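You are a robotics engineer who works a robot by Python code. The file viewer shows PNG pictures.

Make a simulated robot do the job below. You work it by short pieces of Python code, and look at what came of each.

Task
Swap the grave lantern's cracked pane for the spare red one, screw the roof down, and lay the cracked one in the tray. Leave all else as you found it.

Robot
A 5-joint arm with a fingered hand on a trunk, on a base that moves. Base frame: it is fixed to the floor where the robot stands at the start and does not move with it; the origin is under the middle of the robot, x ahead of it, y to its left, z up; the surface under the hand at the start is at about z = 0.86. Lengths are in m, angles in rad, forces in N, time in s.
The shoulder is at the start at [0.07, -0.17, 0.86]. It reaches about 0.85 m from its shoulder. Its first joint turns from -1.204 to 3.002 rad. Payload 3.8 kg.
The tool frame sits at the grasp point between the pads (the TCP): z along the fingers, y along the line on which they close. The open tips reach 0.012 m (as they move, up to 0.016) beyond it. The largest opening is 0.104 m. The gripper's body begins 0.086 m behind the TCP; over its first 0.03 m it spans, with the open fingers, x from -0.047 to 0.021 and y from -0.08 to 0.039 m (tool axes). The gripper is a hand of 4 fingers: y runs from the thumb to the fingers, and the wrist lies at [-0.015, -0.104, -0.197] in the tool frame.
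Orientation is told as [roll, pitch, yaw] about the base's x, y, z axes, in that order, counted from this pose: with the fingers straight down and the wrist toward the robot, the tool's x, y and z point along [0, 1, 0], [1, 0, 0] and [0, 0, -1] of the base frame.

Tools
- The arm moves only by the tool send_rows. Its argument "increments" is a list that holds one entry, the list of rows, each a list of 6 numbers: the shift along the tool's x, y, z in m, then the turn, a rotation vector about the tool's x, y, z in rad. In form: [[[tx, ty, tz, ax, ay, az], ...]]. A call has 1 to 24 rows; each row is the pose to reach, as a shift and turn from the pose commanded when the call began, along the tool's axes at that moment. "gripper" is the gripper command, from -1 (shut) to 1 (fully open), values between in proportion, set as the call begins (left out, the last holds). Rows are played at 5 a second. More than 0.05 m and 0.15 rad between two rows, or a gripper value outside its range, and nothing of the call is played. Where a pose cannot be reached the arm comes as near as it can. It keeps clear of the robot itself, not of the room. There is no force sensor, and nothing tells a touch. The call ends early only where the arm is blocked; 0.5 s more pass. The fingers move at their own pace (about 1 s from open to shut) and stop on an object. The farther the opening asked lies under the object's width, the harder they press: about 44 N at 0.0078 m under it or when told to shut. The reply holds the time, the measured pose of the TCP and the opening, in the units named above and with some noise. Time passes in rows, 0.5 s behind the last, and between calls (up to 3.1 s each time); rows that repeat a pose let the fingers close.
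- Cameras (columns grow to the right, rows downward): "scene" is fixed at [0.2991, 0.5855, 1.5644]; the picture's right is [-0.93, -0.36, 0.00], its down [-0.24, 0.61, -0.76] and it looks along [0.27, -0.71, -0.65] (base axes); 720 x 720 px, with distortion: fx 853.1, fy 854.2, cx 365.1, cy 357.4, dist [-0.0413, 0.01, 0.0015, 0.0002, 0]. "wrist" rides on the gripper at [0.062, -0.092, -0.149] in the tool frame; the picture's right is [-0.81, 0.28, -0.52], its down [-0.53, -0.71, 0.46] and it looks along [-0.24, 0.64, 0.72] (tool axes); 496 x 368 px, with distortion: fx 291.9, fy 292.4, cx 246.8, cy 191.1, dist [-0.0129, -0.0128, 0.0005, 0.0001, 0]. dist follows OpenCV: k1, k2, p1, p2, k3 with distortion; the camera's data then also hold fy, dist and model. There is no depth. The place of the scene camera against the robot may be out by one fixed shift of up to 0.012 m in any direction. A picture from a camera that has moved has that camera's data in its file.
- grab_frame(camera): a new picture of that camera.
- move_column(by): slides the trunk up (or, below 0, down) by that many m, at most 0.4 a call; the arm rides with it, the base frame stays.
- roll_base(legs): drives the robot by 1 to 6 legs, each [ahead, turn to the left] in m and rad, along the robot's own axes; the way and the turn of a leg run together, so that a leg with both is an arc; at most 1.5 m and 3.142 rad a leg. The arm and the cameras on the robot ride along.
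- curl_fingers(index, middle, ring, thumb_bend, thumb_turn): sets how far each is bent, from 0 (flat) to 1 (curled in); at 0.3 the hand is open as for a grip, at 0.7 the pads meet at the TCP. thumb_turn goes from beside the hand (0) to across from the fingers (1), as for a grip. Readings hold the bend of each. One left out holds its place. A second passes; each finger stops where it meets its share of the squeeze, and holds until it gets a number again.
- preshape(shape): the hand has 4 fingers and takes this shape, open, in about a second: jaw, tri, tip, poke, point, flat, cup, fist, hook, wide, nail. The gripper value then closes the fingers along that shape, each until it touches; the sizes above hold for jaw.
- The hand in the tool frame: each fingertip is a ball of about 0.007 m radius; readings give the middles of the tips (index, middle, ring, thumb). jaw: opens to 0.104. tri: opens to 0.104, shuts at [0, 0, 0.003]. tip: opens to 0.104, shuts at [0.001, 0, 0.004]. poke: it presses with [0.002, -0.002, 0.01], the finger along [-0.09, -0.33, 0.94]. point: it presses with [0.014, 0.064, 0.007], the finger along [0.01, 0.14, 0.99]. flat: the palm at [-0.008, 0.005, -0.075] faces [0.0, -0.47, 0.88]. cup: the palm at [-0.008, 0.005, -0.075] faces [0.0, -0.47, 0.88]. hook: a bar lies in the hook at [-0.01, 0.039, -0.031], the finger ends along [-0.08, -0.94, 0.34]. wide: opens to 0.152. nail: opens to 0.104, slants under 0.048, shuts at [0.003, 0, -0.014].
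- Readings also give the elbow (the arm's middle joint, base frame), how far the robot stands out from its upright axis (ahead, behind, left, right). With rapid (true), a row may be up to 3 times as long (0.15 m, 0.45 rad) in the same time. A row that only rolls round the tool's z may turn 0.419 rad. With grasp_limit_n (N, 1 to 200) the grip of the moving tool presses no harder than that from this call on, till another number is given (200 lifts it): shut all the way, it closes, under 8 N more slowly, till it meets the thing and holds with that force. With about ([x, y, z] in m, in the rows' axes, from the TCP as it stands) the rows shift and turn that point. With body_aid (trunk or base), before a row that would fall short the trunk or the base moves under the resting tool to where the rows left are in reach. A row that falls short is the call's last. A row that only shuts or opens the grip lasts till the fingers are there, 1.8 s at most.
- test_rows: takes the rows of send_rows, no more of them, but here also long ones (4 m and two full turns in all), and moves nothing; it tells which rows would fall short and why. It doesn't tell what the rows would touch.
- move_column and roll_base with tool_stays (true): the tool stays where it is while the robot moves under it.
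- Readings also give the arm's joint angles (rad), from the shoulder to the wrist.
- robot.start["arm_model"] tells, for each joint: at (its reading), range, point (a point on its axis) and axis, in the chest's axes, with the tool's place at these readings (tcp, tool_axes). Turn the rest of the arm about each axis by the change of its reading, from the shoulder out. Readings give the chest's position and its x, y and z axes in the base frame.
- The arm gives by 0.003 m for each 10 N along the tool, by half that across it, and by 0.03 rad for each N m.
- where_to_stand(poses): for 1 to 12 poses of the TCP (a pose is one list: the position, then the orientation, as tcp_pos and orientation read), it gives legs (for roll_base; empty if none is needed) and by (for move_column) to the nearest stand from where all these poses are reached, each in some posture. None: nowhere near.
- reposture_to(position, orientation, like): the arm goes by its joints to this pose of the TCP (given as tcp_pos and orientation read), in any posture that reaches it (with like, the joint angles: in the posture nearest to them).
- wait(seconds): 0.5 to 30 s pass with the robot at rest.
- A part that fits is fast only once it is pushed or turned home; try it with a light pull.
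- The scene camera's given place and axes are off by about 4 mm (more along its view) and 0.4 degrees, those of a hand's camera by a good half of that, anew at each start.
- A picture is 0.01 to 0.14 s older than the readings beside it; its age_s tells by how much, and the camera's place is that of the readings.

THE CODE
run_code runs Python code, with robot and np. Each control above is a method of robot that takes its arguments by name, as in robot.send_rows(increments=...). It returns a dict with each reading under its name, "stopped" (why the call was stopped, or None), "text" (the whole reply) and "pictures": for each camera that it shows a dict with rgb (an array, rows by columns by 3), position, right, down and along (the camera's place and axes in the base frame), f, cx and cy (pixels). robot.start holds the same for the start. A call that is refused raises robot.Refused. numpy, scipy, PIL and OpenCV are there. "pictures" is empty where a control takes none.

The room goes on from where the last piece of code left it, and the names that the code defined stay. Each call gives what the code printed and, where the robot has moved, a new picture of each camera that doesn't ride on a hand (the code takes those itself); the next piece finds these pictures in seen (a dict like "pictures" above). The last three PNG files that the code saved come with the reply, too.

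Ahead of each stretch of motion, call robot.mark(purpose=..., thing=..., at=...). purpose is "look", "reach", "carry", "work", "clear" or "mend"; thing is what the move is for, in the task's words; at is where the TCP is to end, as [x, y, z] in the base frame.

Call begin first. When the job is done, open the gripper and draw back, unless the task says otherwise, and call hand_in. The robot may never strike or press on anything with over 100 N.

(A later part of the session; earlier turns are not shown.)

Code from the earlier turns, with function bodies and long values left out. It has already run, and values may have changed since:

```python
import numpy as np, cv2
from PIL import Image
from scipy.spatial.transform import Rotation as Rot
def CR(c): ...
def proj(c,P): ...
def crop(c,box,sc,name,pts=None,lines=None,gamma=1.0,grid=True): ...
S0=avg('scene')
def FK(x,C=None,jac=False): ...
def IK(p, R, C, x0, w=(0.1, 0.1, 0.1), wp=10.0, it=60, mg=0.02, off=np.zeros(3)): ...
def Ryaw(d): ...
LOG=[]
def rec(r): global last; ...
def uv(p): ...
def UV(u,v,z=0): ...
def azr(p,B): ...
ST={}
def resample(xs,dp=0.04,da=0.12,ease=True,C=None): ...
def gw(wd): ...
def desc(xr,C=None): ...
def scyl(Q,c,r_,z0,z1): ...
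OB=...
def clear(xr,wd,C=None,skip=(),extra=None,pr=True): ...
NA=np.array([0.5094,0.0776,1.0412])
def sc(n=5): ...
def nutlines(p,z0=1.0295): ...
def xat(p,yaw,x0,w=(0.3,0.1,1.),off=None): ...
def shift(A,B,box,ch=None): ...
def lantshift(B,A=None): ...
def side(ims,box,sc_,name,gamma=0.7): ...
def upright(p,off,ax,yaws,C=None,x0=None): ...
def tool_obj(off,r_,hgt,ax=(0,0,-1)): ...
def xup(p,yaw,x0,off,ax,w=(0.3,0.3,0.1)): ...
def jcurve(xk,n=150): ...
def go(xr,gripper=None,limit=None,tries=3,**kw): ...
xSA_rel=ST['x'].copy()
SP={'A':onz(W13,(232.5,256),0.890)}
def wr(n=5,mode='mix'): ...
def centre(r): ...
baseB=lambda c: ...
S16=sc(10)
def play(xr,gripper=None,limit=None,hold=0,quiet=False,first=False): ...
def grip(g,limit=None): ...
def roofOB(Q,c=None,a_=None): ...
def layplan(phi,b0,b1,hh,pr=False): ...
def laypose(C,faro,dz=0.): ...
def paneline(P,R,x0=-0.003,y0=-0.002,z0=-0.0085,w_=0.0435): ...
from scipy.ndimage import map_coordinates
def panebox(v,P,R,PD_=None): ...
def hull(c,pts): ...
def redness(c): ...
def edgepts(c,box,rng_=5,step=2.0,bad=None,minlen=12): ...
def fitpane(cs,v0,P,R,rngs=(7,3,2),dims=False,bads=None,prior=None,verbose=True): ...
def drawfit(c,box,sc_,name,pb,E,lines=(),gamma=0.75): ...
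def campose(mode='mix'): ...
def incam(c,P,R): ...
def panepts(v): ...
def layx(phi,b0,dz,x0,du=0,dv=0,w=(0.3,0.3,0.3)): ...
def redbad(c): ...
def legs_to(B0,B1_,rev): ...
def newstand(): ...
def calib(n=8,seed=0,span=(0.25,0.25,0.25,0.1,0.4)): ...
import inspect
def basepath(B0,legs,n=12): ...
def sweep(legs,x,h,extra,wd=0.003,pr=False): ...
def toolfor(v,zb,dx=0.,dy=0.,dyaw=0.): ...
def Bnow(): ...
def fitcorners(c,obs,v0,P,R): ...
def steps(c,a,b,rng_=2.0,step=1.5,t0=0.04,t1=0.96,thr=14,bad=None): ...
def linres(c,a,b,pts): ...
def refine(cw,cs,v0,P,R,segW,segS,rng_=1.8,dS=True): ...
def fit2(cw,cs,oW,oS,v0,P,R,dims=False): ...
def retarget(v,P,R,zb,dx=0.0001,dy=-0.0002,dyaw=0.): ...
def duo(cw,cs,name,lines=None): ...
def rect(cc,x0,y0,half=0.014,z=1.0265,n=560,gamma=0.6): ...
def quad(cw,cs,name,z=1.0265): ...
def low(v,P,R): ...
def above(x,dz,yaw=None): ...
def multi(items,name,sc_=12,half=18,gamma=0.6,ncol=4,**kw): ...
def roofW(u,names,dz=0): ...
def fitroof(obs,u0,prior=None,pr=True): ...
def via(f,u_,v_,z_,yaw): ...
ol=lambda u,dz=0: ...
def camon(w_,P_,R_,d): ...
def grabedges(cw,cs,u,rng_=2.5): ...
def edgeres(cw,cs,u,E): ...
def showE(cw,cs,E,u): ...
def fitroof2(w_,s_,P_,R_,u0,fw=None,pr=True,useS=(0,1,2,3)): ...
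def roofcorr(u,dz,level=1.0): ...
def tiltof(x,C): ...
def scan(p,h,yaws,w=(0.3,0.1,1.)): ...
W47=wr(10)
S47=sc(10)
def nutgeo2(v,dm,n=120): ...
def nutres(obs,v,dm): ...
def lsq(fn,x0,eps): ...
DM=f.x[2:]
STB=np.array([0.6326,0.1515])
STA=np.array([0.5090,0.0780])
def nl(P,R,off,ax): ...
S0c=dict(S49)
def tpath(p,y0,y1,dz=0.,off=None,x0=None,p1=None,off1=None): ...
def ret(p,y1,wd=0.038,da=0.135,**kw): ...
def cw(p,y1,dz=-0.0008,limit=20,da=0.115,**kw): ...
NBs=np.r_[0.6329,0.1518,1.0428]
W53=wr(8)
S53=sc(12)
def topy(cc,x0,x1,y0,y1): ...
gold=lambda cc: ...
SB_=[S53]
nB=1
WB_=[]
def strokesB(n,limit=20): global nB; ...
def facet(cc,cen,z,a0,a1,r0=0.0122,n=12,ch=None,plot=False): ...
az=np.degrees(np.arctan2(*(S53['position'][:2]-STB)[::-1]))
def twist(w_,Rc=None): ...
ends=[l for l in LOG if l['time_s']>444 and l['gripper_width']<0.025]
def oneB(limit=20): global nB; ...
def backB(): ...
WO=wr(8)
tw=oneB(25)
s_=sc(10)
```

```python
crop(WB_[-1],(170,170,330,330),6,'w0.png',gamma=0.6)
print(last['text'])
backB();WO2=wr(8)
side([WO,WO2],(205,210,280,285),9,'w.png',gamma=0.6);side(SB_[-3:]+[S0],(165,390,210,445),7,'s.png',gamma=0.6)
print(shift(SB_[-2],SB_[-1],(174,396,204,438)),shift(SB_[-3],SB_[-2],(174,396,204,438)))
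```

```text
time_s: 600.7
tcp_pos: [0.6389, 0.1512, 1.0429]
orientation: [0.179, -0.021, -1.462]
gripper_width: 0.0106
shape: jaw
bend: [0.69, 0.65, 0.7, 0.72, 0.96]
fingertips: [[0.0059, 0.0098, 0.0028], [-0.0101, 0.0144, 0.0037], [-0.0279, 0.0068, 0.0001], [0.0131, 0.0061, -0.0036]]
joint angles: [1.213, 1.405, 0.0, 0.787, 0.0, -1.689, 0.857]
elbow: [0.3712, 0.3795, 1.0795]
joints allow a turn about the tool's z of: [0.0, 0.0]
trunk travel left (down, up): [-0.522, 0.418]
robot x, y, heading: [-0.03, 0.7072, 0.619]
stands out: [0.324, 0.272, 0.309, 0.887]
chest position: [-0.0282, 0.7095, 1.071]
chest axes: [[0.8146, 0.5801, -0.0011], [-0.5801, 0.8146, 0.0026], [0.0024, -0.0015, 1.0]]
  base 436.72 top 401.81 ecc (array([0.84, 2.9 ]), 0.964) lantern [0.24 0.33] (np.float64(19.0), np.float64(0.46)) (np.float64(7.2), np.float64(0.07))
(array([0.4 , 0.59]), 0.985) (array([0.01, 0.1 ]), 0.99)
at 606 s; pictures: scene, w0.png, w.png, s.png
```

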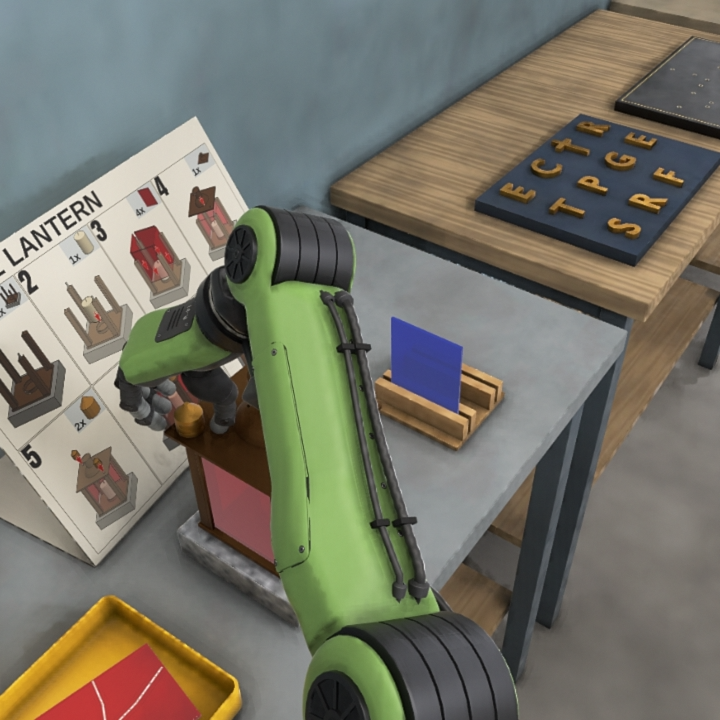

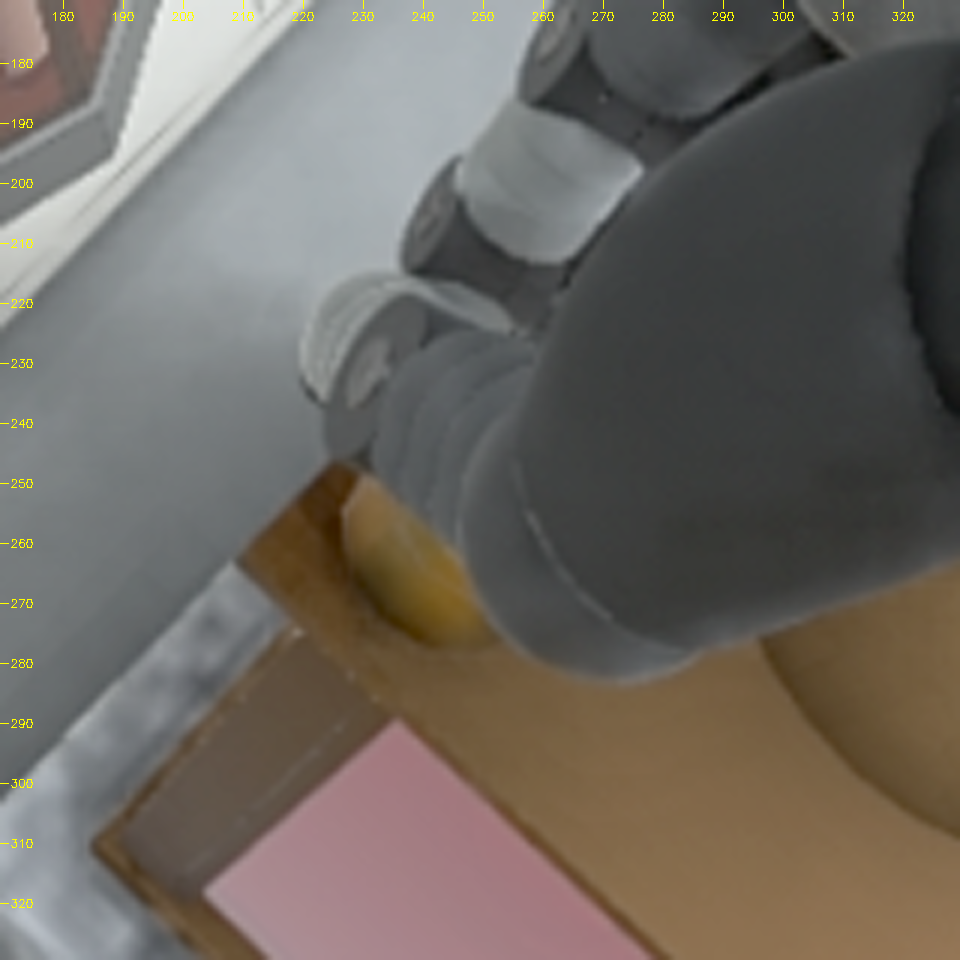

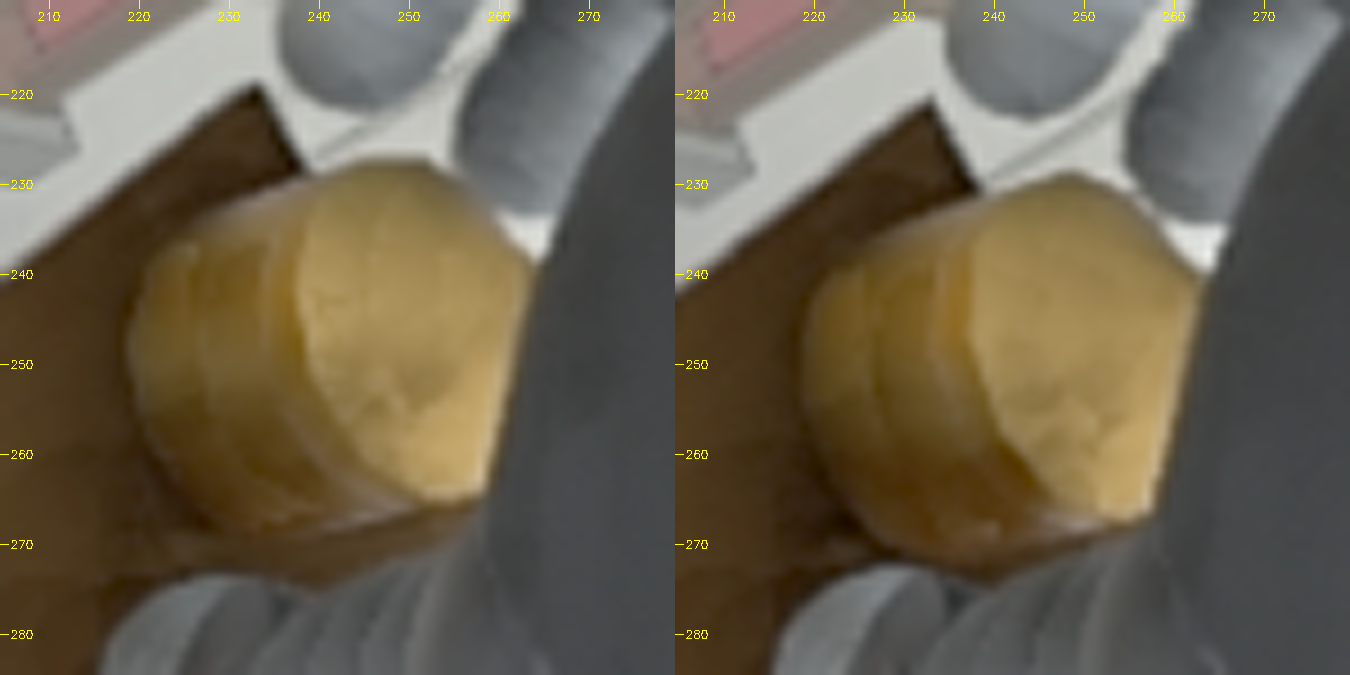

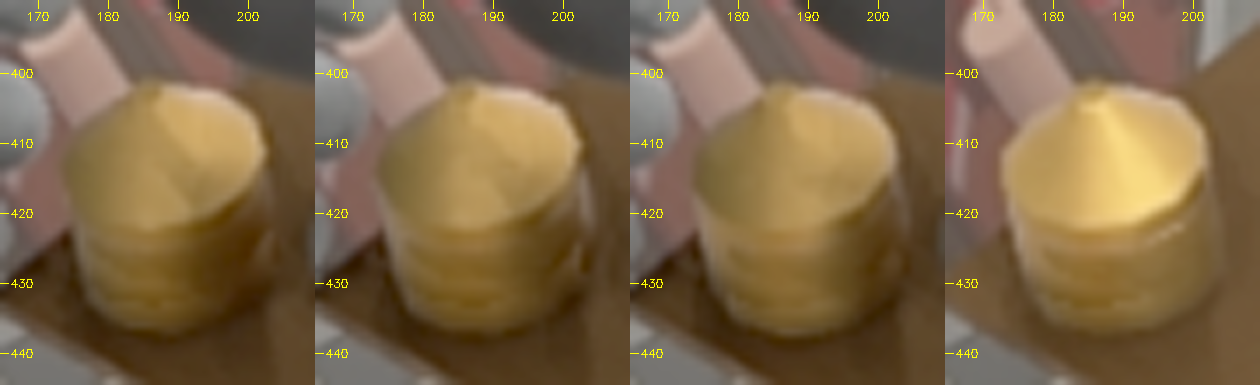

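```python
def topview(cc,cen,z,half=0.017,n=420,gamma=0.6):
    g=np.linspace(half,-half,n);X,Y=np.meshgrid(cen[0]+g,cen[1]+g,indexing='ij')
    q=proj(cc,np.c_[X.ravel(),Y.ravel(),np.full(X.size,z)]).reshape(n,n,2).astype(np.float32)
    return cv2.remap((255*(cc['rgb']/255.)**gamma).astype(np.uint8),q[...,0],q[...,1],cv2.INTER_CUBIC)
ims=[W53,WO,WO2];zz=[0.0033,0.0002,0]
Image.fromarray(np.vstack([np.hstack([topview(w_,STB,1.0487+d) for w_,d in zip(ims,zz)]),np.hstack([topview(w_,STB,1.0312+d) for w_,d in zip(ims,zz)])])).save('a.png')
for w_,d in zip(ims,zz):
    a_=np.degrees(np.arctan2(*(w_['position'][:2]-STB)[::-1]))
    print(round(a_),facet(w_,STB,1.0312+d,a_-70,a_+50),facet(w_,STB,1.0487+d,a_-70,a_+60),facet(w_,STB,1.0487+d,a_-150,a_-80))
```

```text
146 (np.float64(15.9), np.float64(0.03)) (np.float64(29.4), np.float64(0.19)) (np.float64(14.2), np.float64(0.34))
146 (np.float64(6.1), np.float64(0.32)) (np.float64(0.9), np.float64(0.2)) (np.float64(20.2), np.float64(0.34))
146 (np.float64(12.6), np.float64(0.21)) (np.float64(10.7), np.float64(0.25)) (np.float64(25.4), np.float64(0.38))
at 606 s; pictures: a.png
```

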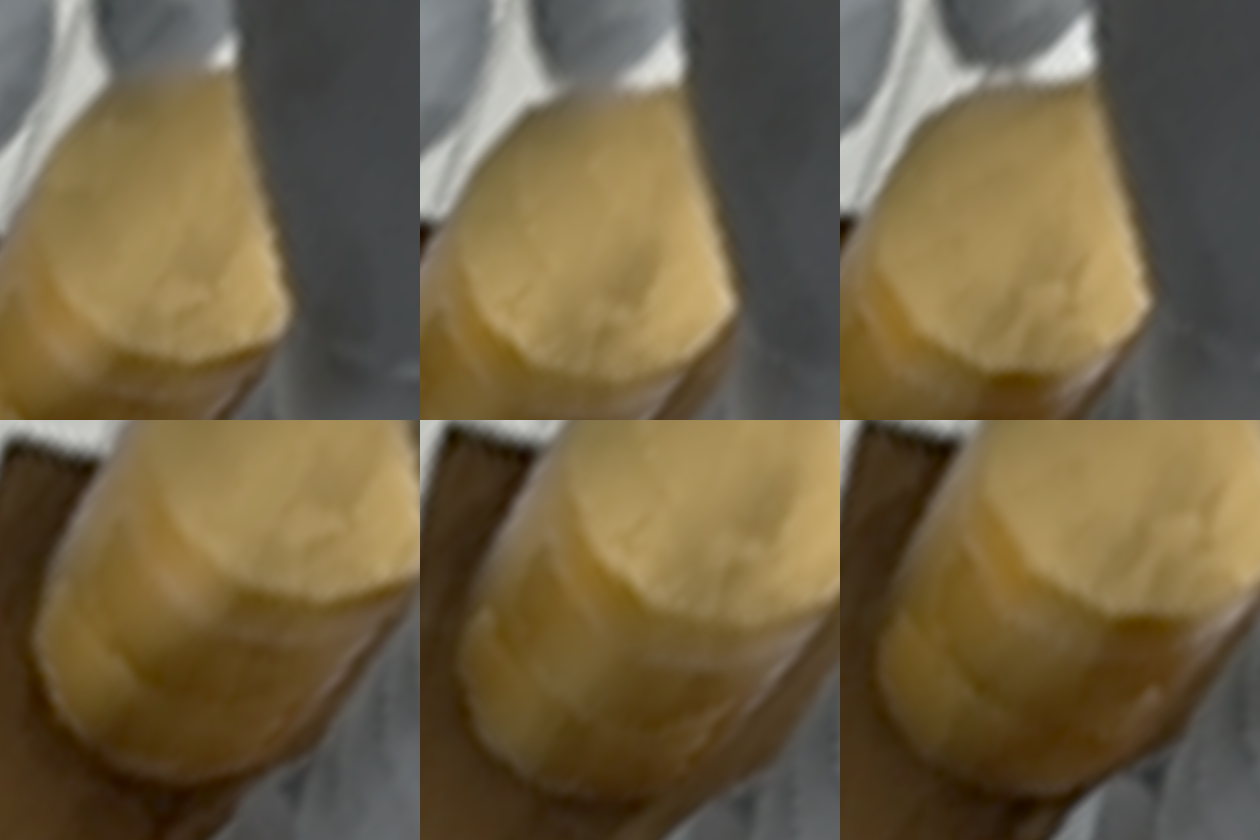

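```python
p=NBs-[0,0,0.0020]
xs=tpath(p,12,-33,dz=-0.0003);xr=resample(np.r_[[ST['x']],xs[1:]],dp=0.02,da=0.09)
r=play(xr,gripper=-1,limit=20,first=True);w_=wr(10);s_=sc(10);print('twist',twist(w_),r['fingertips'],r['gripper_width'])
crop(w_,(205,210,280,285),8,'w0.png',gamma=0.6);print(shift(S53,s_,(178,505,225,560)));crop(s_,(160,385,220,445),10,'s.png',gamma=0.6)
```

```text
t 609.7 tcp [0.6382 0.1572 1.0421] err [ 4.9  2.9 -1.5] [-0.   0.  -0.4] aim [-0.   0.1 -0. ] w 0.0116 h 1.0706
twist [-0.02  0.14 -0.58] [[0.0074, 0.0082, 0.0022], [-0.0127, 0.0138, 0.0043], [-0.0284, 0.0069, 0.0009], [0.0125, 0.0011, -0.0024]] 0.0116
(array([0.22, 0.39]), 0.994)
at 610 s; pictures: scene, w0.png, s.png
```

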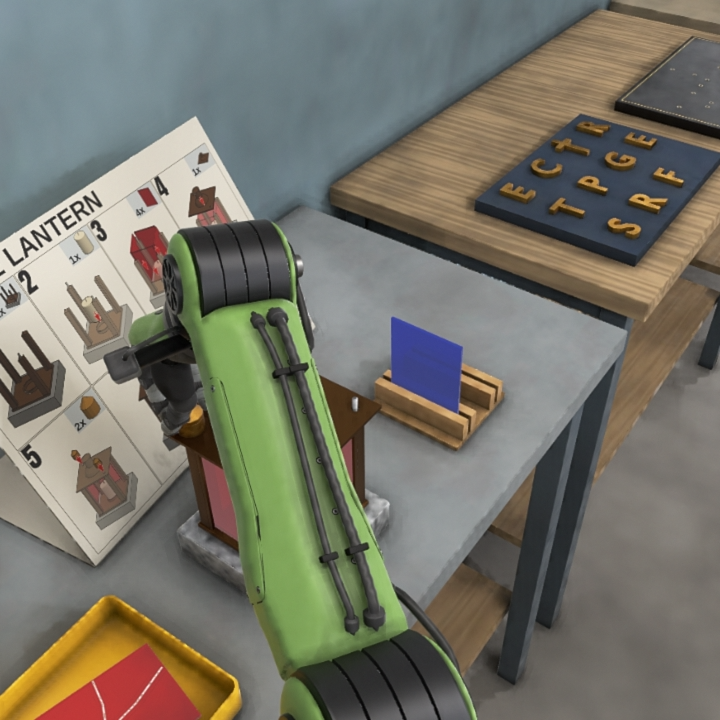

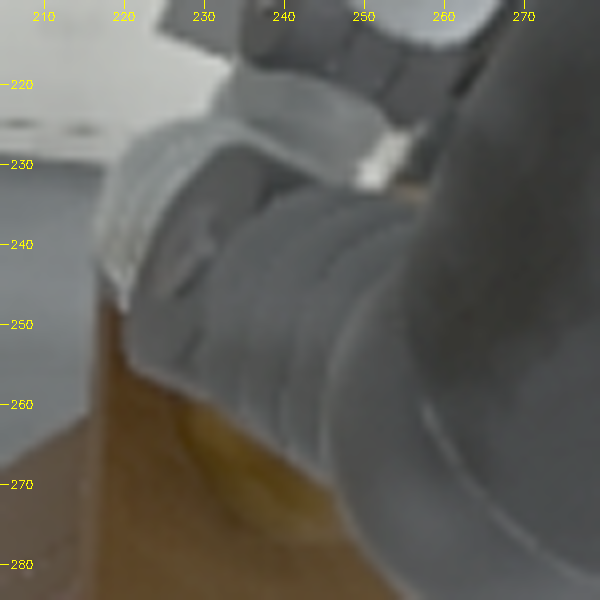

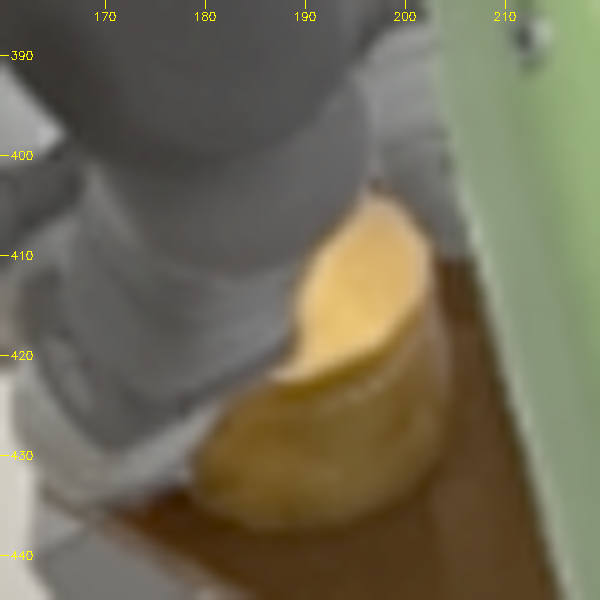

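```python
robot.mark(purpose='clear',thing='roof nut',at=[0.633,0.154,1.08])
grip(gw(0.046))
WO3=wr(10);s_=sc(16);SO3=s_
Image.fromarray(np.vstack([np.hstack([topview(w_,STB,1.0487) for w_ in (WO,WO2,WO3)]),np.hstack([topview(w_,STB,1.0312) for w_ in (WO,WO2,WO3)])])).save('a.png')
a_=np.degrees(np.arctan2(*(WO3['position'][:2]-STB)[::-1]))
print(round(a_),facet(WO3,STB,1.0312,a_-70,a_+50),facet(WO3,STB,1.0487,a_-70,a_+60),facet(WO3,STB,1.0487,a_-150,a_-80))
side([SB_[-2],SB_[-1],s_,S0],(165,390,210,445),7,'s.png',gamma=0.6);print(shift(S53,s_,(178,505,225,560)),baseB(s_))
```

```text
t 611.0 tcp [0.6333 0.1548 1.0438] err [0.  0.4 0.3] [-0.1  0.3  0. ] aim [0. 0. 0.] w 0.0468 h 1.0696
112 (np.float64(7.6), np.float64(0.37)) (np.float64(3.2), np.float64(0.05)) (np.float64(19.5), np.float64(0.63))
(array([0.26, 0.37]), 0.994) 436.45
at 611 s; pictures: scene, a.png, s.png
```

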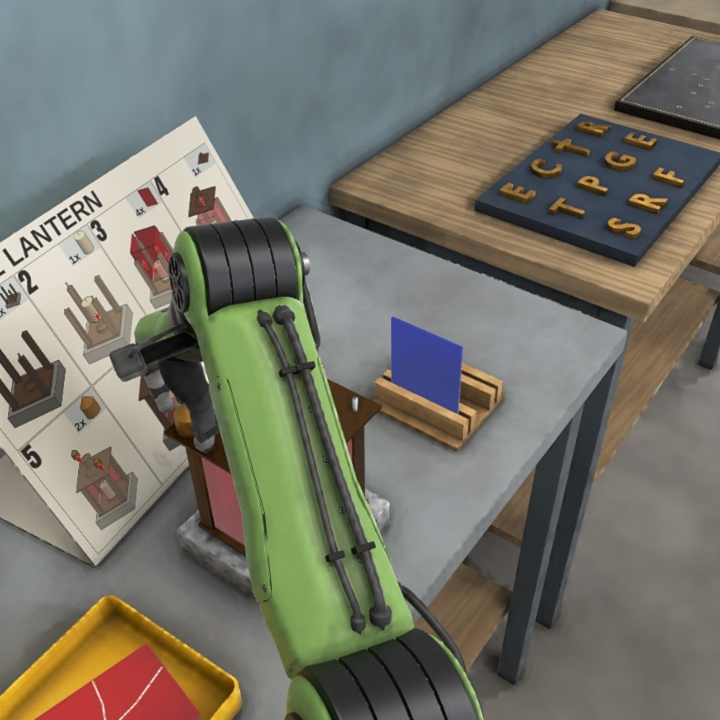

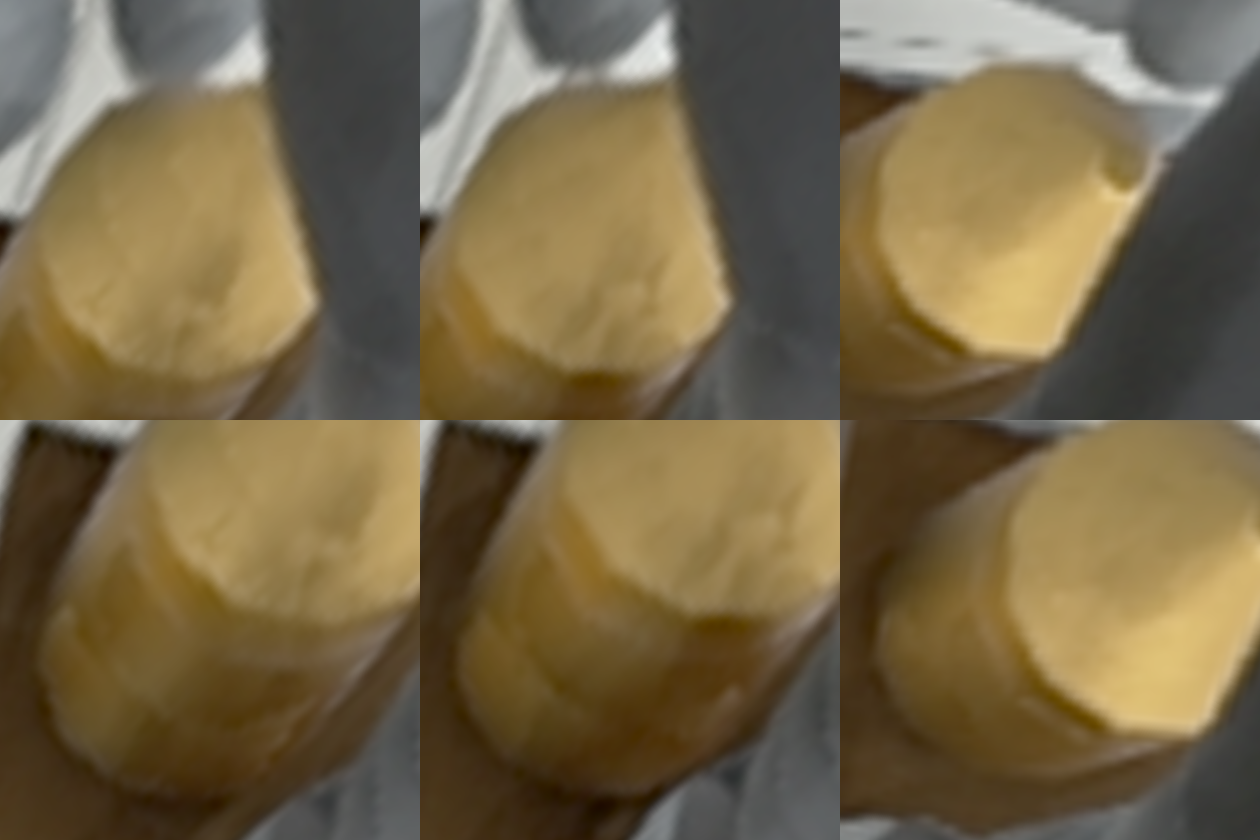

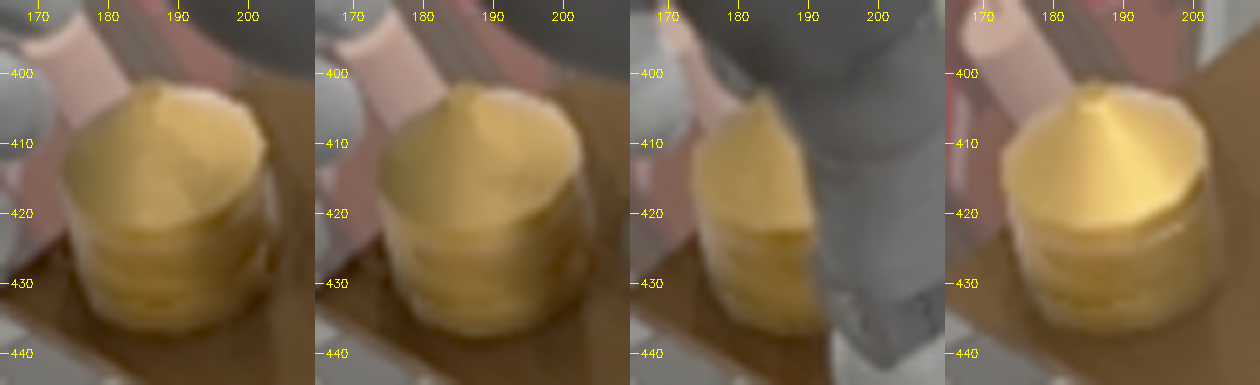

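```python
def sc2(p,h,ys): return ' '.join(f'{y}:({t[0]:.1f},{t[1]:.1f})' for y,_,t,e,_ in scan(p,h,ys))
for h in (1.02,1.035,1.0505,1.0705):
    print('A',h,sc2(NA,h,[0,-8,-20,-30,-45,-60,-75,-90,-105,-118]))
    print('   table',sc2(np.r_[SP['A'][:2],0.8715],h,[-35,-42,-50,-58,-65,-72]))
print(ST['C'][0],azr(NA,Bnow()))
```

```text
A 1.02 0:(-18.1,1.5) -8:(-15.2,1.7) -20:(-10.9,1.9) -30:(-7.2,1.9) -45:(-1.7,1.3) -60:(0.3,0.3) -75:(1.9,0.6) -90:(5.6,0.9) -105:(10.4,1.0) -118:(15.1,0.9)
   table -35:(-7.9,-0.6) -42:(-3.8,-0.2) -50:(0.7,0.0) -58:(5.1,0.1) -65:(8.9,0.0) -72:(12.9,-0.2)
A 1.035 0:(-15.3,1.3) -8:(-12.2,1.3) -20:(-7.4,1.2) -30:(-3.3,0.8) -45:(1.2,-0.8) -60:(-1.9,-2.0) -75:(-2.1,-0.6) -90:(2.1,0.3) -105:(7.5,0.7) -118:(12.5,0.7)
   table -35:(-9.1,-0.7) -42:(-4.9,-0.3) -50:(-0.4,-0.0) -58:(4.0,0.1) -65:(7.9,-0.0) -72:(11.8,-0.2)
A 1.0505 0:(-12.6,1.0) -8:(-9.2,1.0) -20:(-3.9,0.6) -30:(0.6,-0.1) -45:(4.2,-2.8) -60:(-4.1,-4.2) -75:(-6.0,-1.7) -90:(-1.2,-0.2) -105:(4.6,0.4) -118:(10.0,0.5)
   table -35:(-10.2,-0.7) -42:(-5.9,-0.3) -50:(-1.4,-0.0) -58:(3.1,0.0) -65:(7.0,-0.0) -72:(10.9,-0.2)
A 1.0705 0:(-9.4,0.7) -8:(-5.7,0.6) -20:(0.2,-0.0) -30:(5.2,-1.2) -45:(8.2,-5.1) -60:(-7.0,-6.8) -75:(-10.7,-2.9) -90:(-5.2,-0.8) -105:(1.3,0.1) -118:(7.0,0.3)
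   table -35:(-11.3,-0.7) -42:(-7.0,-0.3) -50:(-2.4,-0.1) -58:(2.0,0.0) -65:(5.9,-0.0) -72:(9.9,-0.2)
[-0.0309  0.7097  1.0705] (np.float64(-54.243496933774566), np.float64(0.6582581460913189))
at 611 s; pictures: none, as the robot has not moved
```

```python
crop(W47,(0,60,260,300),4,'w.png',gamma=0.6,lines=nutlines(SP['A'],0.8613))
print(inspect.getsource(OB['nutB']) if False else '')
OB['nutB']=lambda Q:scyl(Q,uv(np.r_[STB,0])[:2],0.0125,1.03,1.06)
pA=np.r_[SP['A'][:2],0.8718]
xA0=xat(pA,-46,xSA_rel);print(xA0,tiltof(xA0,ST['C']))
xa=[above(xA0,dz) for dz in (0.075,0.04,0.018)]
x_up=[above(ST['x'],dz) for dz in (0.018,0.036)]
xm,e,o=IK(UV(0.615,0.42,1.06),Ryaw(-40),ST['C'],(x_up[1]+xa[0])/2,w=(0.2,0.2,0.6),wp=30)
xs=list(resample(jcurve([ST['x']]+x_up+[xm]+xa+[xA0]),dp=0.027,da=0.12))
desc(xs[::2]+[xs[-1]]);print(len(xs));clear(xs[:3],0.046);clear(xs[3:-3],0.046);clear(xs[-3:],0.046)
```

```text
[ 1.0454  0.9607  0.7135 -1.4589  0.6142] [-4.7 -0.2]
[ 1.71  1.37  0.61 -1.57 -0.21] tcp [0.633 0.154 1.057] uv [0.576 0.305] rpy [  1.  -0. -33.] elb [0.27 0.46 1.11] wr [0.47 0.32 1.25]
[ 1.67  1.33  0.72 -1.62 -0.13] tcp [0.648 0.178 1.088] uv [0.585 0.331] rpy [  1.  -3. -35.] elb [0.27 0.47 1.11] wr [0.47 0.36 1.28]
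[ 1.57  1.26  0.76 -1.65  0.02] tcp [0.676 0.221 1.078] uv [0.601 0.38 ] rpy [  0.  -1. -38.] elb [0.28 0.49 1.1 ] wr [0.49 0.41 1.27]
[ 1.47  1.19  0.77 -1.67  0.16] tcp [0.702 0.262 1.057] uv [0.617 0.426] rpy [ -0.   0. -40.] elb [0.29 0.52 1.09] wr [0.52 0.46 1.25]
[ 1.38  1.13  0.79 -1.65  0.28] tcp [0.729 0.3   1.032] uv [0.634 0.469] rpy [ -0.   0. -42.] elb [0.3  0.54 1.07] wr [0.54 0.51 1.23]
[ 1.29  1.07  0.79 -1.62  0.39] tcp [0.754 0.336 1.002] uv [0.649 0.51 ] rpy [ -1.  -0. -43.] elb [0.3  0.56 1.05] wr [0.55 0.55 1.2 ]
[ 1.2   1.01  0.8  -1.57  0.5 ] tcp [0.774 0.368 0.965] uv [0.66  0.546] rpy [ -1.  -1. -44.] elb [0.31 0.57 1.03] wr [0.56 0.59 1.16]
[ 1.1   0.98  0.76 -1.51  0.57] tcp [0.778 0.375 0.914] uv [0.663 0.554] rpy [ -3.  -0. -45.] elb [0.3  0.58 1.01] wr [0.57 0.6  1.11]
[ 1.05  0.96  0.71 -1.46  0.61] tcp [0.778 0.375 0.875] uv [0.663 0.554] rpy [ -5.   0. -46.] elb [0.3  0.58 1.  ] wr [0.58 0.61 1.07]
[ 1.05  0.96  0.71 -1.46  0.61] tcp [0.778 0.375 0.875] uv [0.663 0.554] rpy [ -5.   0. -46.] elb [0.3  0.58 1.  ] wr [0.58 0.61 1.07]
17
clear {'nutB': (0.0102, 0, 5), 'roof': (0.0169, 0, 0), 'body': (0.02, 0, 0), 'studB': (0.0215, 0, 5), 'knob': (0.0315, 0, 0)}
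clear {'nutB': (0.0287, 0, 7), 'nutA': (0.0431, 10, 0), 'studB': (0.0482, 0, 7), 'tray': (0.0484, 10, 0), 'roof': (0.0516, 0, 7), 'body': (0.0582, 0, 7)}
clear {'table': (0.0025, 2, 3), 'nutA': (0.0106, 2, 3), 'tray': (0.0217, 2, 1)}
at 611 s; pictures: w.png
```

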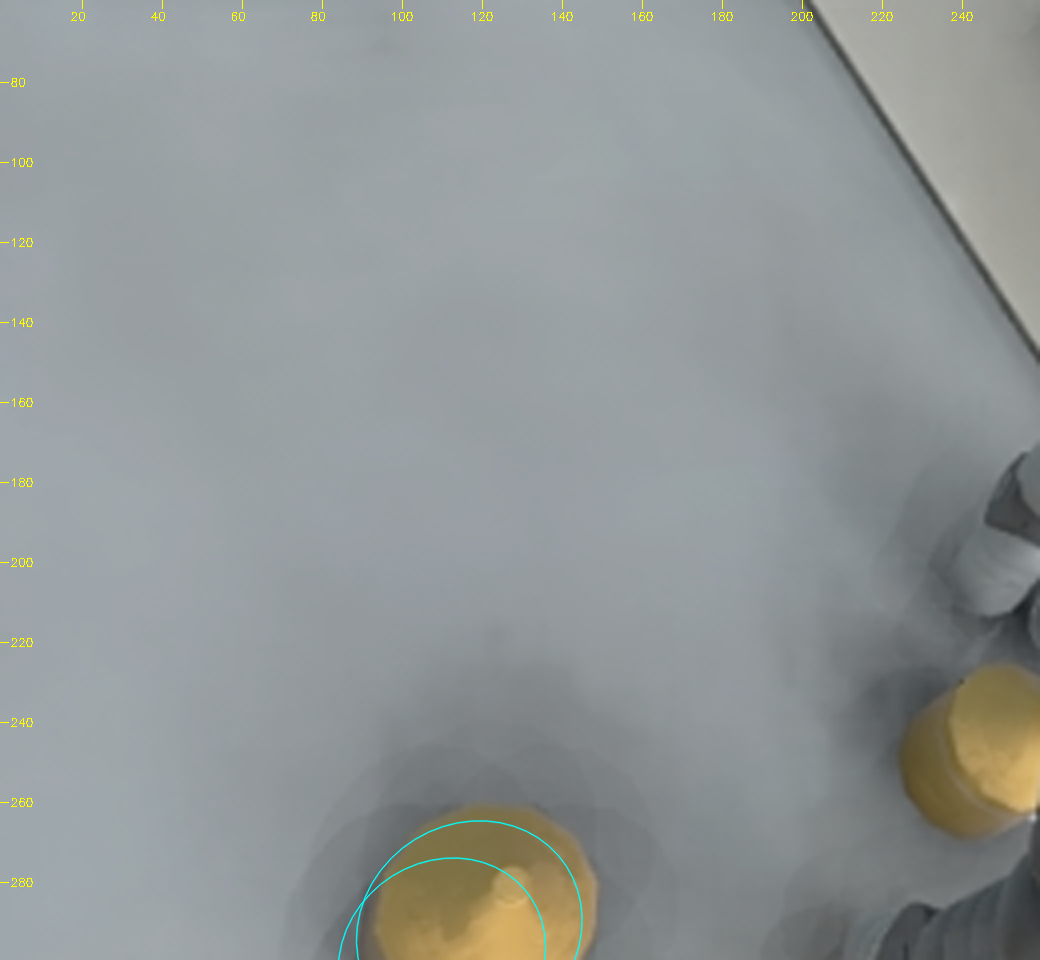

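```python
oA=[(W47,'rim',[(93.5,290),(149,283),(122,260.5),(103,267),(141,268)]),(W47,'apex',[(127,281)])]
fA=lsq(lambda w:nutres(oA,np.r_[w,0.8613,0,0],[0.0122,0.0175,0.028]),SP['A'][:2],[1e-4]*2);print(fA.x,fA.fun.round(1))
OFFp=np.array([-0.0034,0.0,0.003])
xA0=xat(np.r_[fA.x,0.8718],-46,xSA_rel,off=OFFp)
xa=[above(xA0,dz) for dz in (0.075,0.04,0.018)]
xs=list(resample(jcurve([ST['x']]+x_up+[xm]+xa+[xA0]),dp=0.027,da=0.12))
robot.mark(purpose='reach',thing='roof nut',at=[float(a) for a in FK(xA0,ST['C'])[0].round(4)])
go(xs)
W54=wr(10);S54=sc(16);P,R=campose();c=incam(W54,P,R)
crop(c,(200,205,280,285),9,'w.png',lines=nutlines(fA.x,0.8613),gamma=0.6)
side([S0,S54],(160,390,215,445),10,'s.png',gamma=0.6)
print('nut',shift(S0,S54,(174,396,204,438)),'lantern',lantshift(S54),'post',shift(S0,S54,(180,450,215,530)),baseB(S54),baseB(S0),topy(S54,184,188,395,406),topy(S0,184,188,395,406))
S54c=S54;print(facet(S54,STB,1.0312,az-60,az+45),facet(S54,STB,1.0487,az+60,az+150),facet(S54,STB,1.0487,az-10,az+80))
```

```text
[0.7779 0.3695] [ 0.7 -0.2  0.3 -0.6  0.7  0.1  0.2]
t 615.0 tcp [0.7812 0.3731 0.8749] err [0.7 1.1 0.4] [-0.1 -0.2 -0.1] aim [-0.  -0.1 -0. ] w 0.0468 h 1.0692
nut (array([ 0.46, -0.09]), 0.988) lantern {'left': (array([ 0.34, -0.07]), 0.99), 'front': (array([ 0.7 , -0.26]), 0.992), 'crack': (array([ 12.33, -10.7 ]), 0.484), 'nutB': (array([ 0.33, -0.03]), 0.989)} post (array([0.34, 0.27]), 0.99) 436.3 436.0 402.18 402.21
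(np.float64(14.1), np.float64(0.23)) (np.float64(6.7), np.float64(0.08)) (np.float64(11.5), np.float64(0.16))
at 615 s; pictures: scene, w.png, s.png
```

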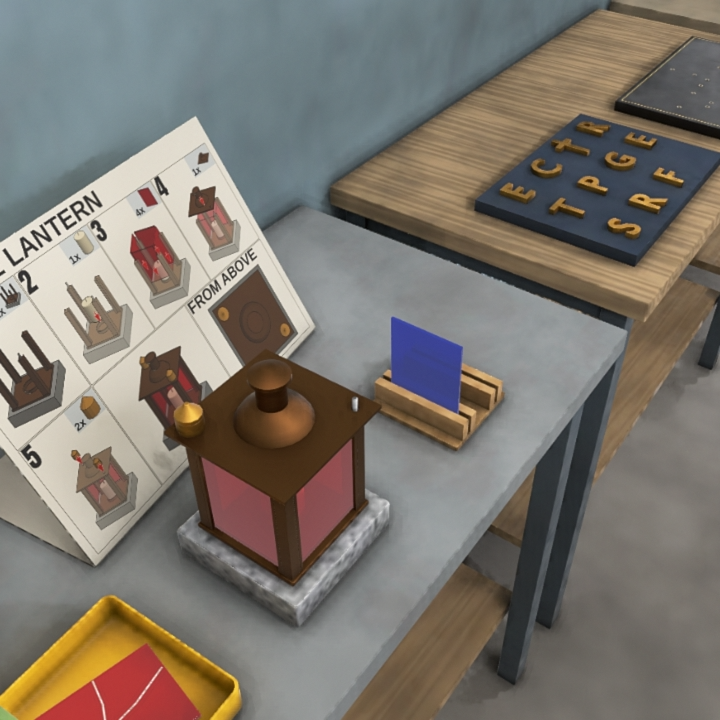

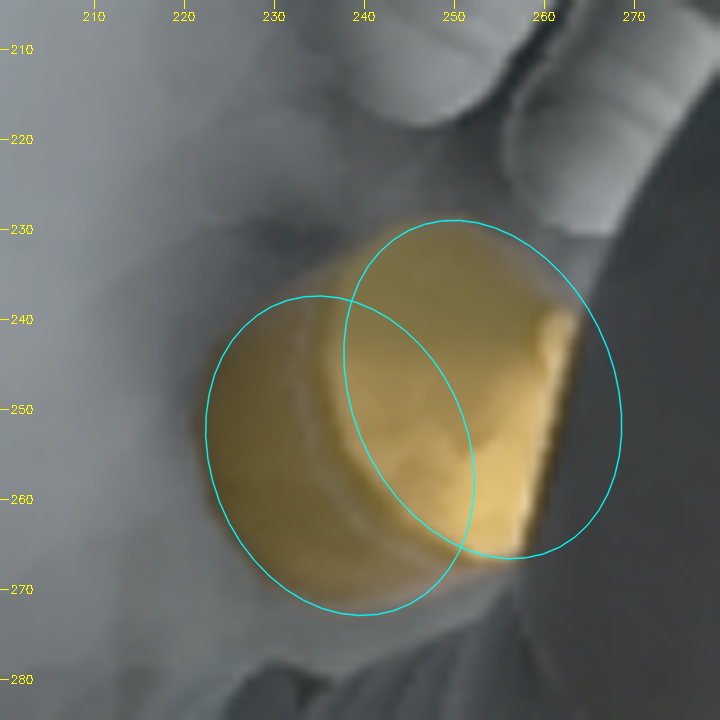

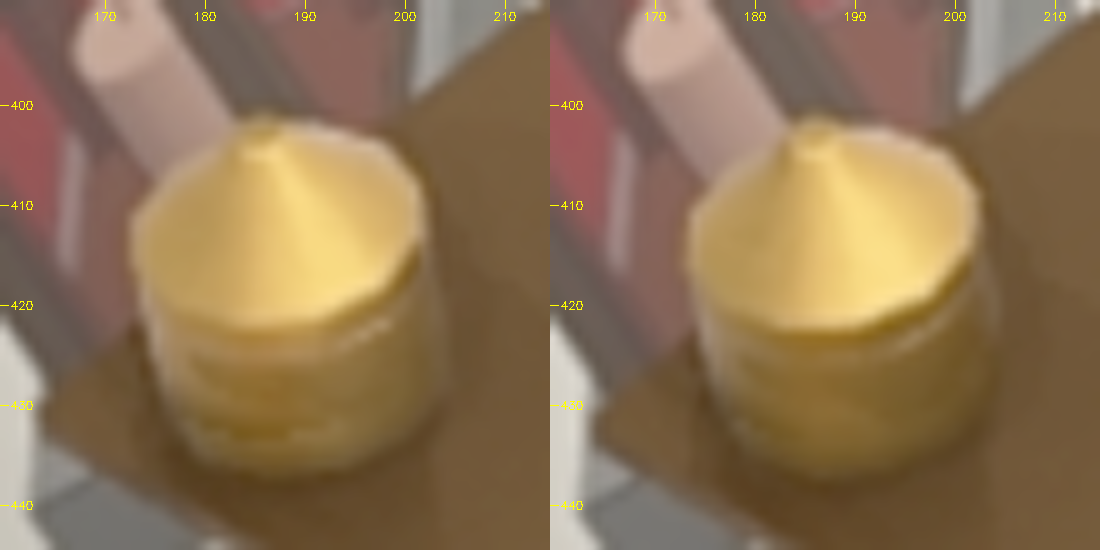

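```python
print('stud A moved',shift(S47,S54,(346,390,364,414)),shift(S16,S54,(346,390,364,407)))
c54=c
grip(-1,15)
W55=wr(10);P,R=campose();c55=incam(W55,P,R);print(last['fingertips'],centre(last))
side([c54,c55],(212,215,276,280),12,'w.png',gamma=0.65)
```

```text
stud A moved (array([0.25, 0.17]), 0.998) (array([0.15, 0.35]), 0.993)
t 616.7 tcp [0.7817 0.373  0.875 ] err [1.2 1.1 0.5] [-0.1 -0.2 -0.1] aim [0. 0. 0.] w 0.015 h 1.0695
[[0.0059, 0.0122, 0.0043], [-0.0111, 0.0146, 0.0038], [-0.0274, 0.0073, -0.0001], [0.0013, -0.0175, 0.0024]] (array([-0.0047, -0.0014]), 0.0172, array([0.7772, 0.3706, 0.8724]))
at 617 s; pictures: scene, w.png
```

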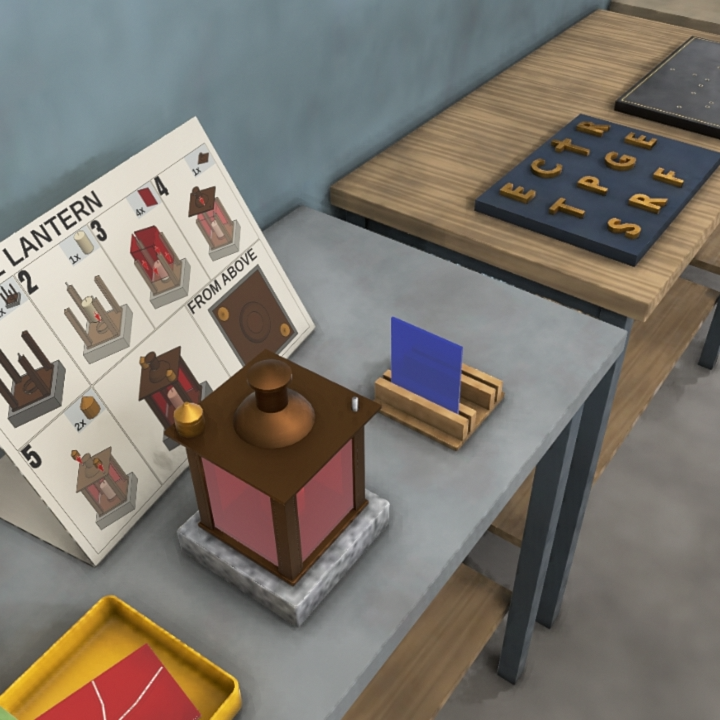

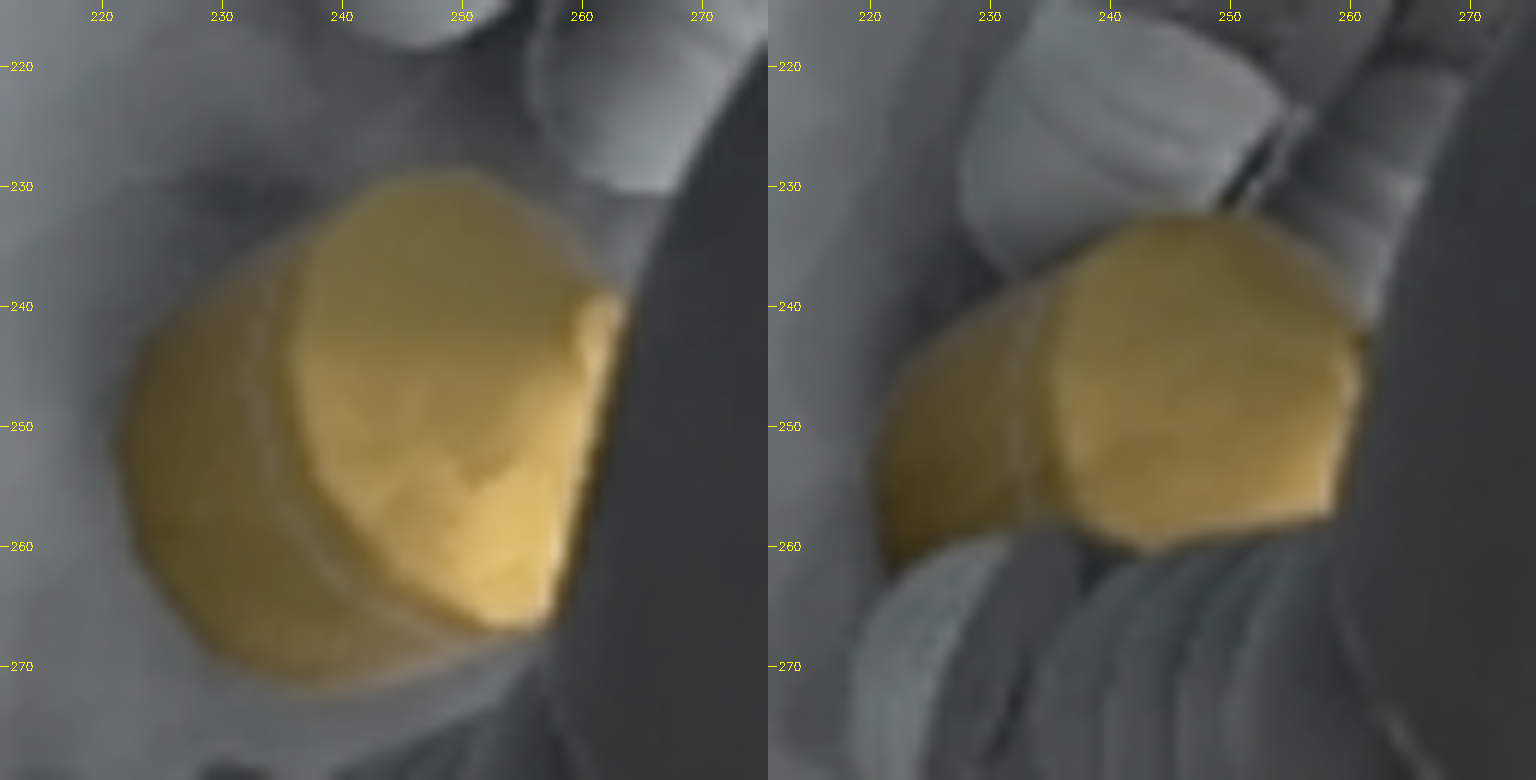

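```python
o55=[(c55,'base',[(220.2,253),(221.3,261),(222.7,245.5)]),(c55,'rim',[(235.2,246),(237.3,257),(243,232.6),(250,232),(256,235.3)]),(c55,'apex',[(261,245)]),(c55,'side',[(231,239)])]
f2=lsq(lambda w:np.r_[nutres(o55,w,DM),(w[2]-0.8613)/0.0005*0.3,w[3:]/0.05*0.3],np.r_[fA.x,0.8613,0,0],[1e-4]*3+[3e-3]*2);print(f2.x,f2.fun.round(1))
offA=R.T@(f2.x[:3]-P);axA=R.T@nutgeo2(f2.x,DM)['axis'];print(offA,axA,R.T@[0,0,1])
STA2=STA+[-0.0002,0.0001]
offA2=offA+[-0.0003,0.0003,0]
ups=upright(np.r_[STA2,1.047],offA2,axA,np.arange(-33,0,2.));print([(y,round(s,1)) for s,y,x in ups]);b_=min(ups,key=lambda a:a[0]);xH=b_[2];yH=b_[1]
xb=[above(ST['x'],dz) for dz in (0.018,0.05)]
def via2(f,u_,v_,z_,yaw):
    x,e,o=IK(UV(u_,v_,z_),Ryaw(yaw),ST['C'],xb[1]*(1-f)+xH*f,w=(0.2,0.2,0.6),wp=30);return x
print(uv(np.r_[STA2,0]),uv(np.r_[STB,0]))
xn=xup(np.r_[STA2+[0.002,0.008],1.072],yH-2,xH,offA2,axA,w=(0.3,0.3,1))
xs=list(resample(jcurve([ST['x']]+xb+[via2(.45,0.585,0.44,1.06,-37),via2(.75,0.50,0.30,1.125,-26),xn,xH]),dp=0.025,da=0.11));desc(xs[::2]+[xs[-1]]);print(len(xs))
o=clear(xs[1:],0.015,skip=('nutA',),extra=tool_obj(offA,0.012,0.03));o2=clear(xs[1:-2],0.015,skip=('nutA',),extra=tool_obj(offA,0.012,0.03))
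```

```text
[0.777  0.3718 0.8612 0.0258 0.0145] [-0.1  0.2 -0.   0.2 -0.2  0.2 -0.1  0.3 -0.   0.2 -0.1 -0.1  0.2  0.1]
[-0.0024 -0.0024  0.0138] [-0.0809  0.0266 -0.9964] [-0.0735 -0.002  -0.9973]
[(np.float64(-33.0), np.float64(4.5)), (np.float64(-31.0), np.float64(4.1)), (np.float64(-29.0), np.float64(3.7)), (np.float64(-27.0), np.float64(3.3)), (np.float64(-25.0), np.float64(2.8)), (np.float64(-23.0), np.float64(2.3)), (np.float64(-21.0), np.float64(1.8)), (np.float64(-19.0), np.float64(1.2)), (np.float64(-17.0), np.float64(0.7)), (np.float64(-15.0), np.float64(0.0)), (np.float64(-13.0), np.float64(0.6)), (np.float64(-11.0), np.float64(1.3)), (np.float64(-9.0), np.float64(2.0)), (np.float64(-7.0), np.float64(2.8)), (np.float64(-5.0), np.float64(3.6)), (np.float64(-3.0), np.float64(4.4)), (np.float64(-1.0), np.float64(5.2))]
[0.4743 0.2001 0.    ] [0.5764 0.3016 0.    ]
[ 1.08  0.97  0.71 -1.46  0.6 ] tcp [0.781 0.372 0.887] uv [0.666 0.552] rpy [ -4.   0. -46.] elb [0.3  0.58 1.01] wr [0.58 0.6  1.08]
[ 1.15  0.99  0.76 -1.52  0.54] tcp [0.778 0.37  0.934] uv [0.664 0.549] rpy [ -2.  -1. -45.] elb [0.31 0.58 1.02] wr [0.57 0.6  1.13]
[ 1.23  1.04  0.79 -1.62  0.44] tcp [0.757 0.353 0.974] uv [0.648 0.527] rpy [ -3.   1. -43.] elb [0.31 0.57 1.04] wr [0.56 0.57 1.17]
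[ 1.3   1.09  0.81 -1.72  0.32] tcp [0.729 0.33  1.006] uv [0.627 0.499] rpy [ -4.   4. -42.] elb [0.3  0.55 1.06] wr [0.54 0.54 1.21]
[ 1.38  1.14  0.83 -1.8   0.2 ] tcp [0.699 0.306 1.035] uv [0.603 0.468] rpy [ -4.   6. -40.] elb [0.3  0.53 1.07] wr [0.53 0.5  1.24]
[ 1.47  1.19  0.85 -1.85  0.08] tcp [0.671 0.28  1.064] uv [0.582 0.435] rpy [ -3.   6. -37.] elb [0.29 0.52 1.09] wr [0.5  0.46 1.27]
[ 1.56  1.25  0.87 -1.88 -0.05] tcp [0.644 0.251 1.091] uv [0.563 0.401] rpy [ -2.   5. -34.] elb [0.29 0.5  1.1 ] wr [0.48 0.42 1.3 ]
[ 1.66  1.3   0.9  -1.9  -0.17] tcp [0.613 0.221 1.112] uv [0.54  0.364] rpy [ -1.   3. -31.] elb [0.28 0.48 1.11] wr [0.45 0.38 1.31]
[ 1.76  1.36  0.91 -1.91 -0.31] tcp [0.579 0.188 1.124] uv [0.515 0.324] rpy [  0.   1. -28.] elb [0.27 0.46 1.11] wr [0.41 0.33 1.32]
[ 1.84  1.43  0.91 -1.91 -0.47] tcp [0.546 0.154 1.122] uv [0.492 0.282] rpy [ -1.  -1. -24.] elb [0.25 0.44 1.11] wr [0.38 0.29 1.32]
[ 1.9   1.48  0.86 -1.84 -0.65] tcp [0.524 0.114 1.106] uv [0.48  0.239] rpy [ -4.  -3. -20.] elb [0.24 0.42 1.11] wr [0.37 0.25 1.3 ]
[ 1.96  1.54  0.76 -1.76 -0.79] tcp [0.511 0.084 1.072] uv [0.475 0.206] rpy [ -5.  -2. -16.] elb [0.23 0.4  1.1 ] wr [0.36 0.21 1.27]
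[ 1.97  1.54  0.72 -1.74 -0.8 ] tcp [0.511 0.081 1.061] uv [0.476 0.204] rpy [ -5.  -2. -15.] elb [0.23 0.4  1.1 ] wr [0.37 0.21 1.26]
24
clear {'studA': (0.0039, 22, 13), 'knob': (0.012, 19, 3), 'roof': (0.0179, 22, 13), 'body': (0.0204, 22, 13), 'table': (0.037, 0, 13), 'tray': (0.0445, 0, 0), 'nutB': (0.0516, 12, 7)}
clear {'knob': (0.012, 19, 3), 'table': (0.037, 0, 13), 'studA': (0.0377, 20, 13), 'tray': (0.0445, 0, 0), 'roof': (0.0495, 20, 13), 'nutB': (0.0516, 12, 7), 'body': (0.052, 20, 13)}
at 617 s; pictures: none, as the robot has not moved
```

```python
xn=xup(np.r_[UV(0.468,0.208,0)[:2],1.068],yH-2,xH,offA2,axA,w=(0.3,0.3,1))
xs=list(resample(jcurve([ST['x']]+xb+[via2(.45,0.575,0.44,1.06,-37),via2(.75,0.485,0.30,1.118,-26),xn,xH]),dp=0.026,da=0.11));print(len(xs))
o=clear(xs[1:-2],0.015,skip=('nutA',),extra=tool_obj(offA,0.012,0.03))
if min(v_[0] for v_ in o.values())>0.012:
    robot.mark(purpose='carry',thing='roof nut',at=[float(a) for a in FK(xH,ST['C'])[0].round(4)])
    go(xs)
    W56=wr(10);S56=sc(12);P,R=campose();c=incam(W56,P,R)
    v,ln=nl(P,R,offA,axA)
    crop(c,(205,210,280,285),10,'w.png',gamma=0.6,lines=ln)
    crop(S56,(325,355,385,425),12,'s.png',gamma=0.6);crop(S56,(325,355,385,425),12,'s2.png',gamma=0.6,lines=ln+[[np.r_[STA2,1.03],np.r_[STA2,1.043]]]);print(last['fingertips'],v,centre(last))
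```

```text
23
clear {'knob': (0.0179, 18, 3), 'studA': (0.0381, 19, 13), 'table': (0.0386, 0, 13), 'tray': (0.045, 0, 0), 'roof': (0.0479, 19, 13), 'body': (0.0504, 19, 13), 'nutB': (0.0531, 12, 7)}
t 622.0 tcp [0.5114 0.0817 1.0597] err [-0.   0.4 -0.9] [-0.2 -0.1  0.1] aim [ 0.  -0.   0.1] w 0.0143 h 1.0694
[[0.0065, 0.0103, 0.0036], [-0.0109, 0.0149, 0.0058], [-0.0274, 0.0073, -0.0001], [0.0001, -0.0162, 0.0032]] [ 0.5086  0.0786  1.0466 -0.0007 -0.0014] (array([-0.0057, -0.0008]), 0.0165, array([0.5092, 0.0761, 1.0572]))
at 622 s; pictures: scene, w.png, s.png, s2.png
```

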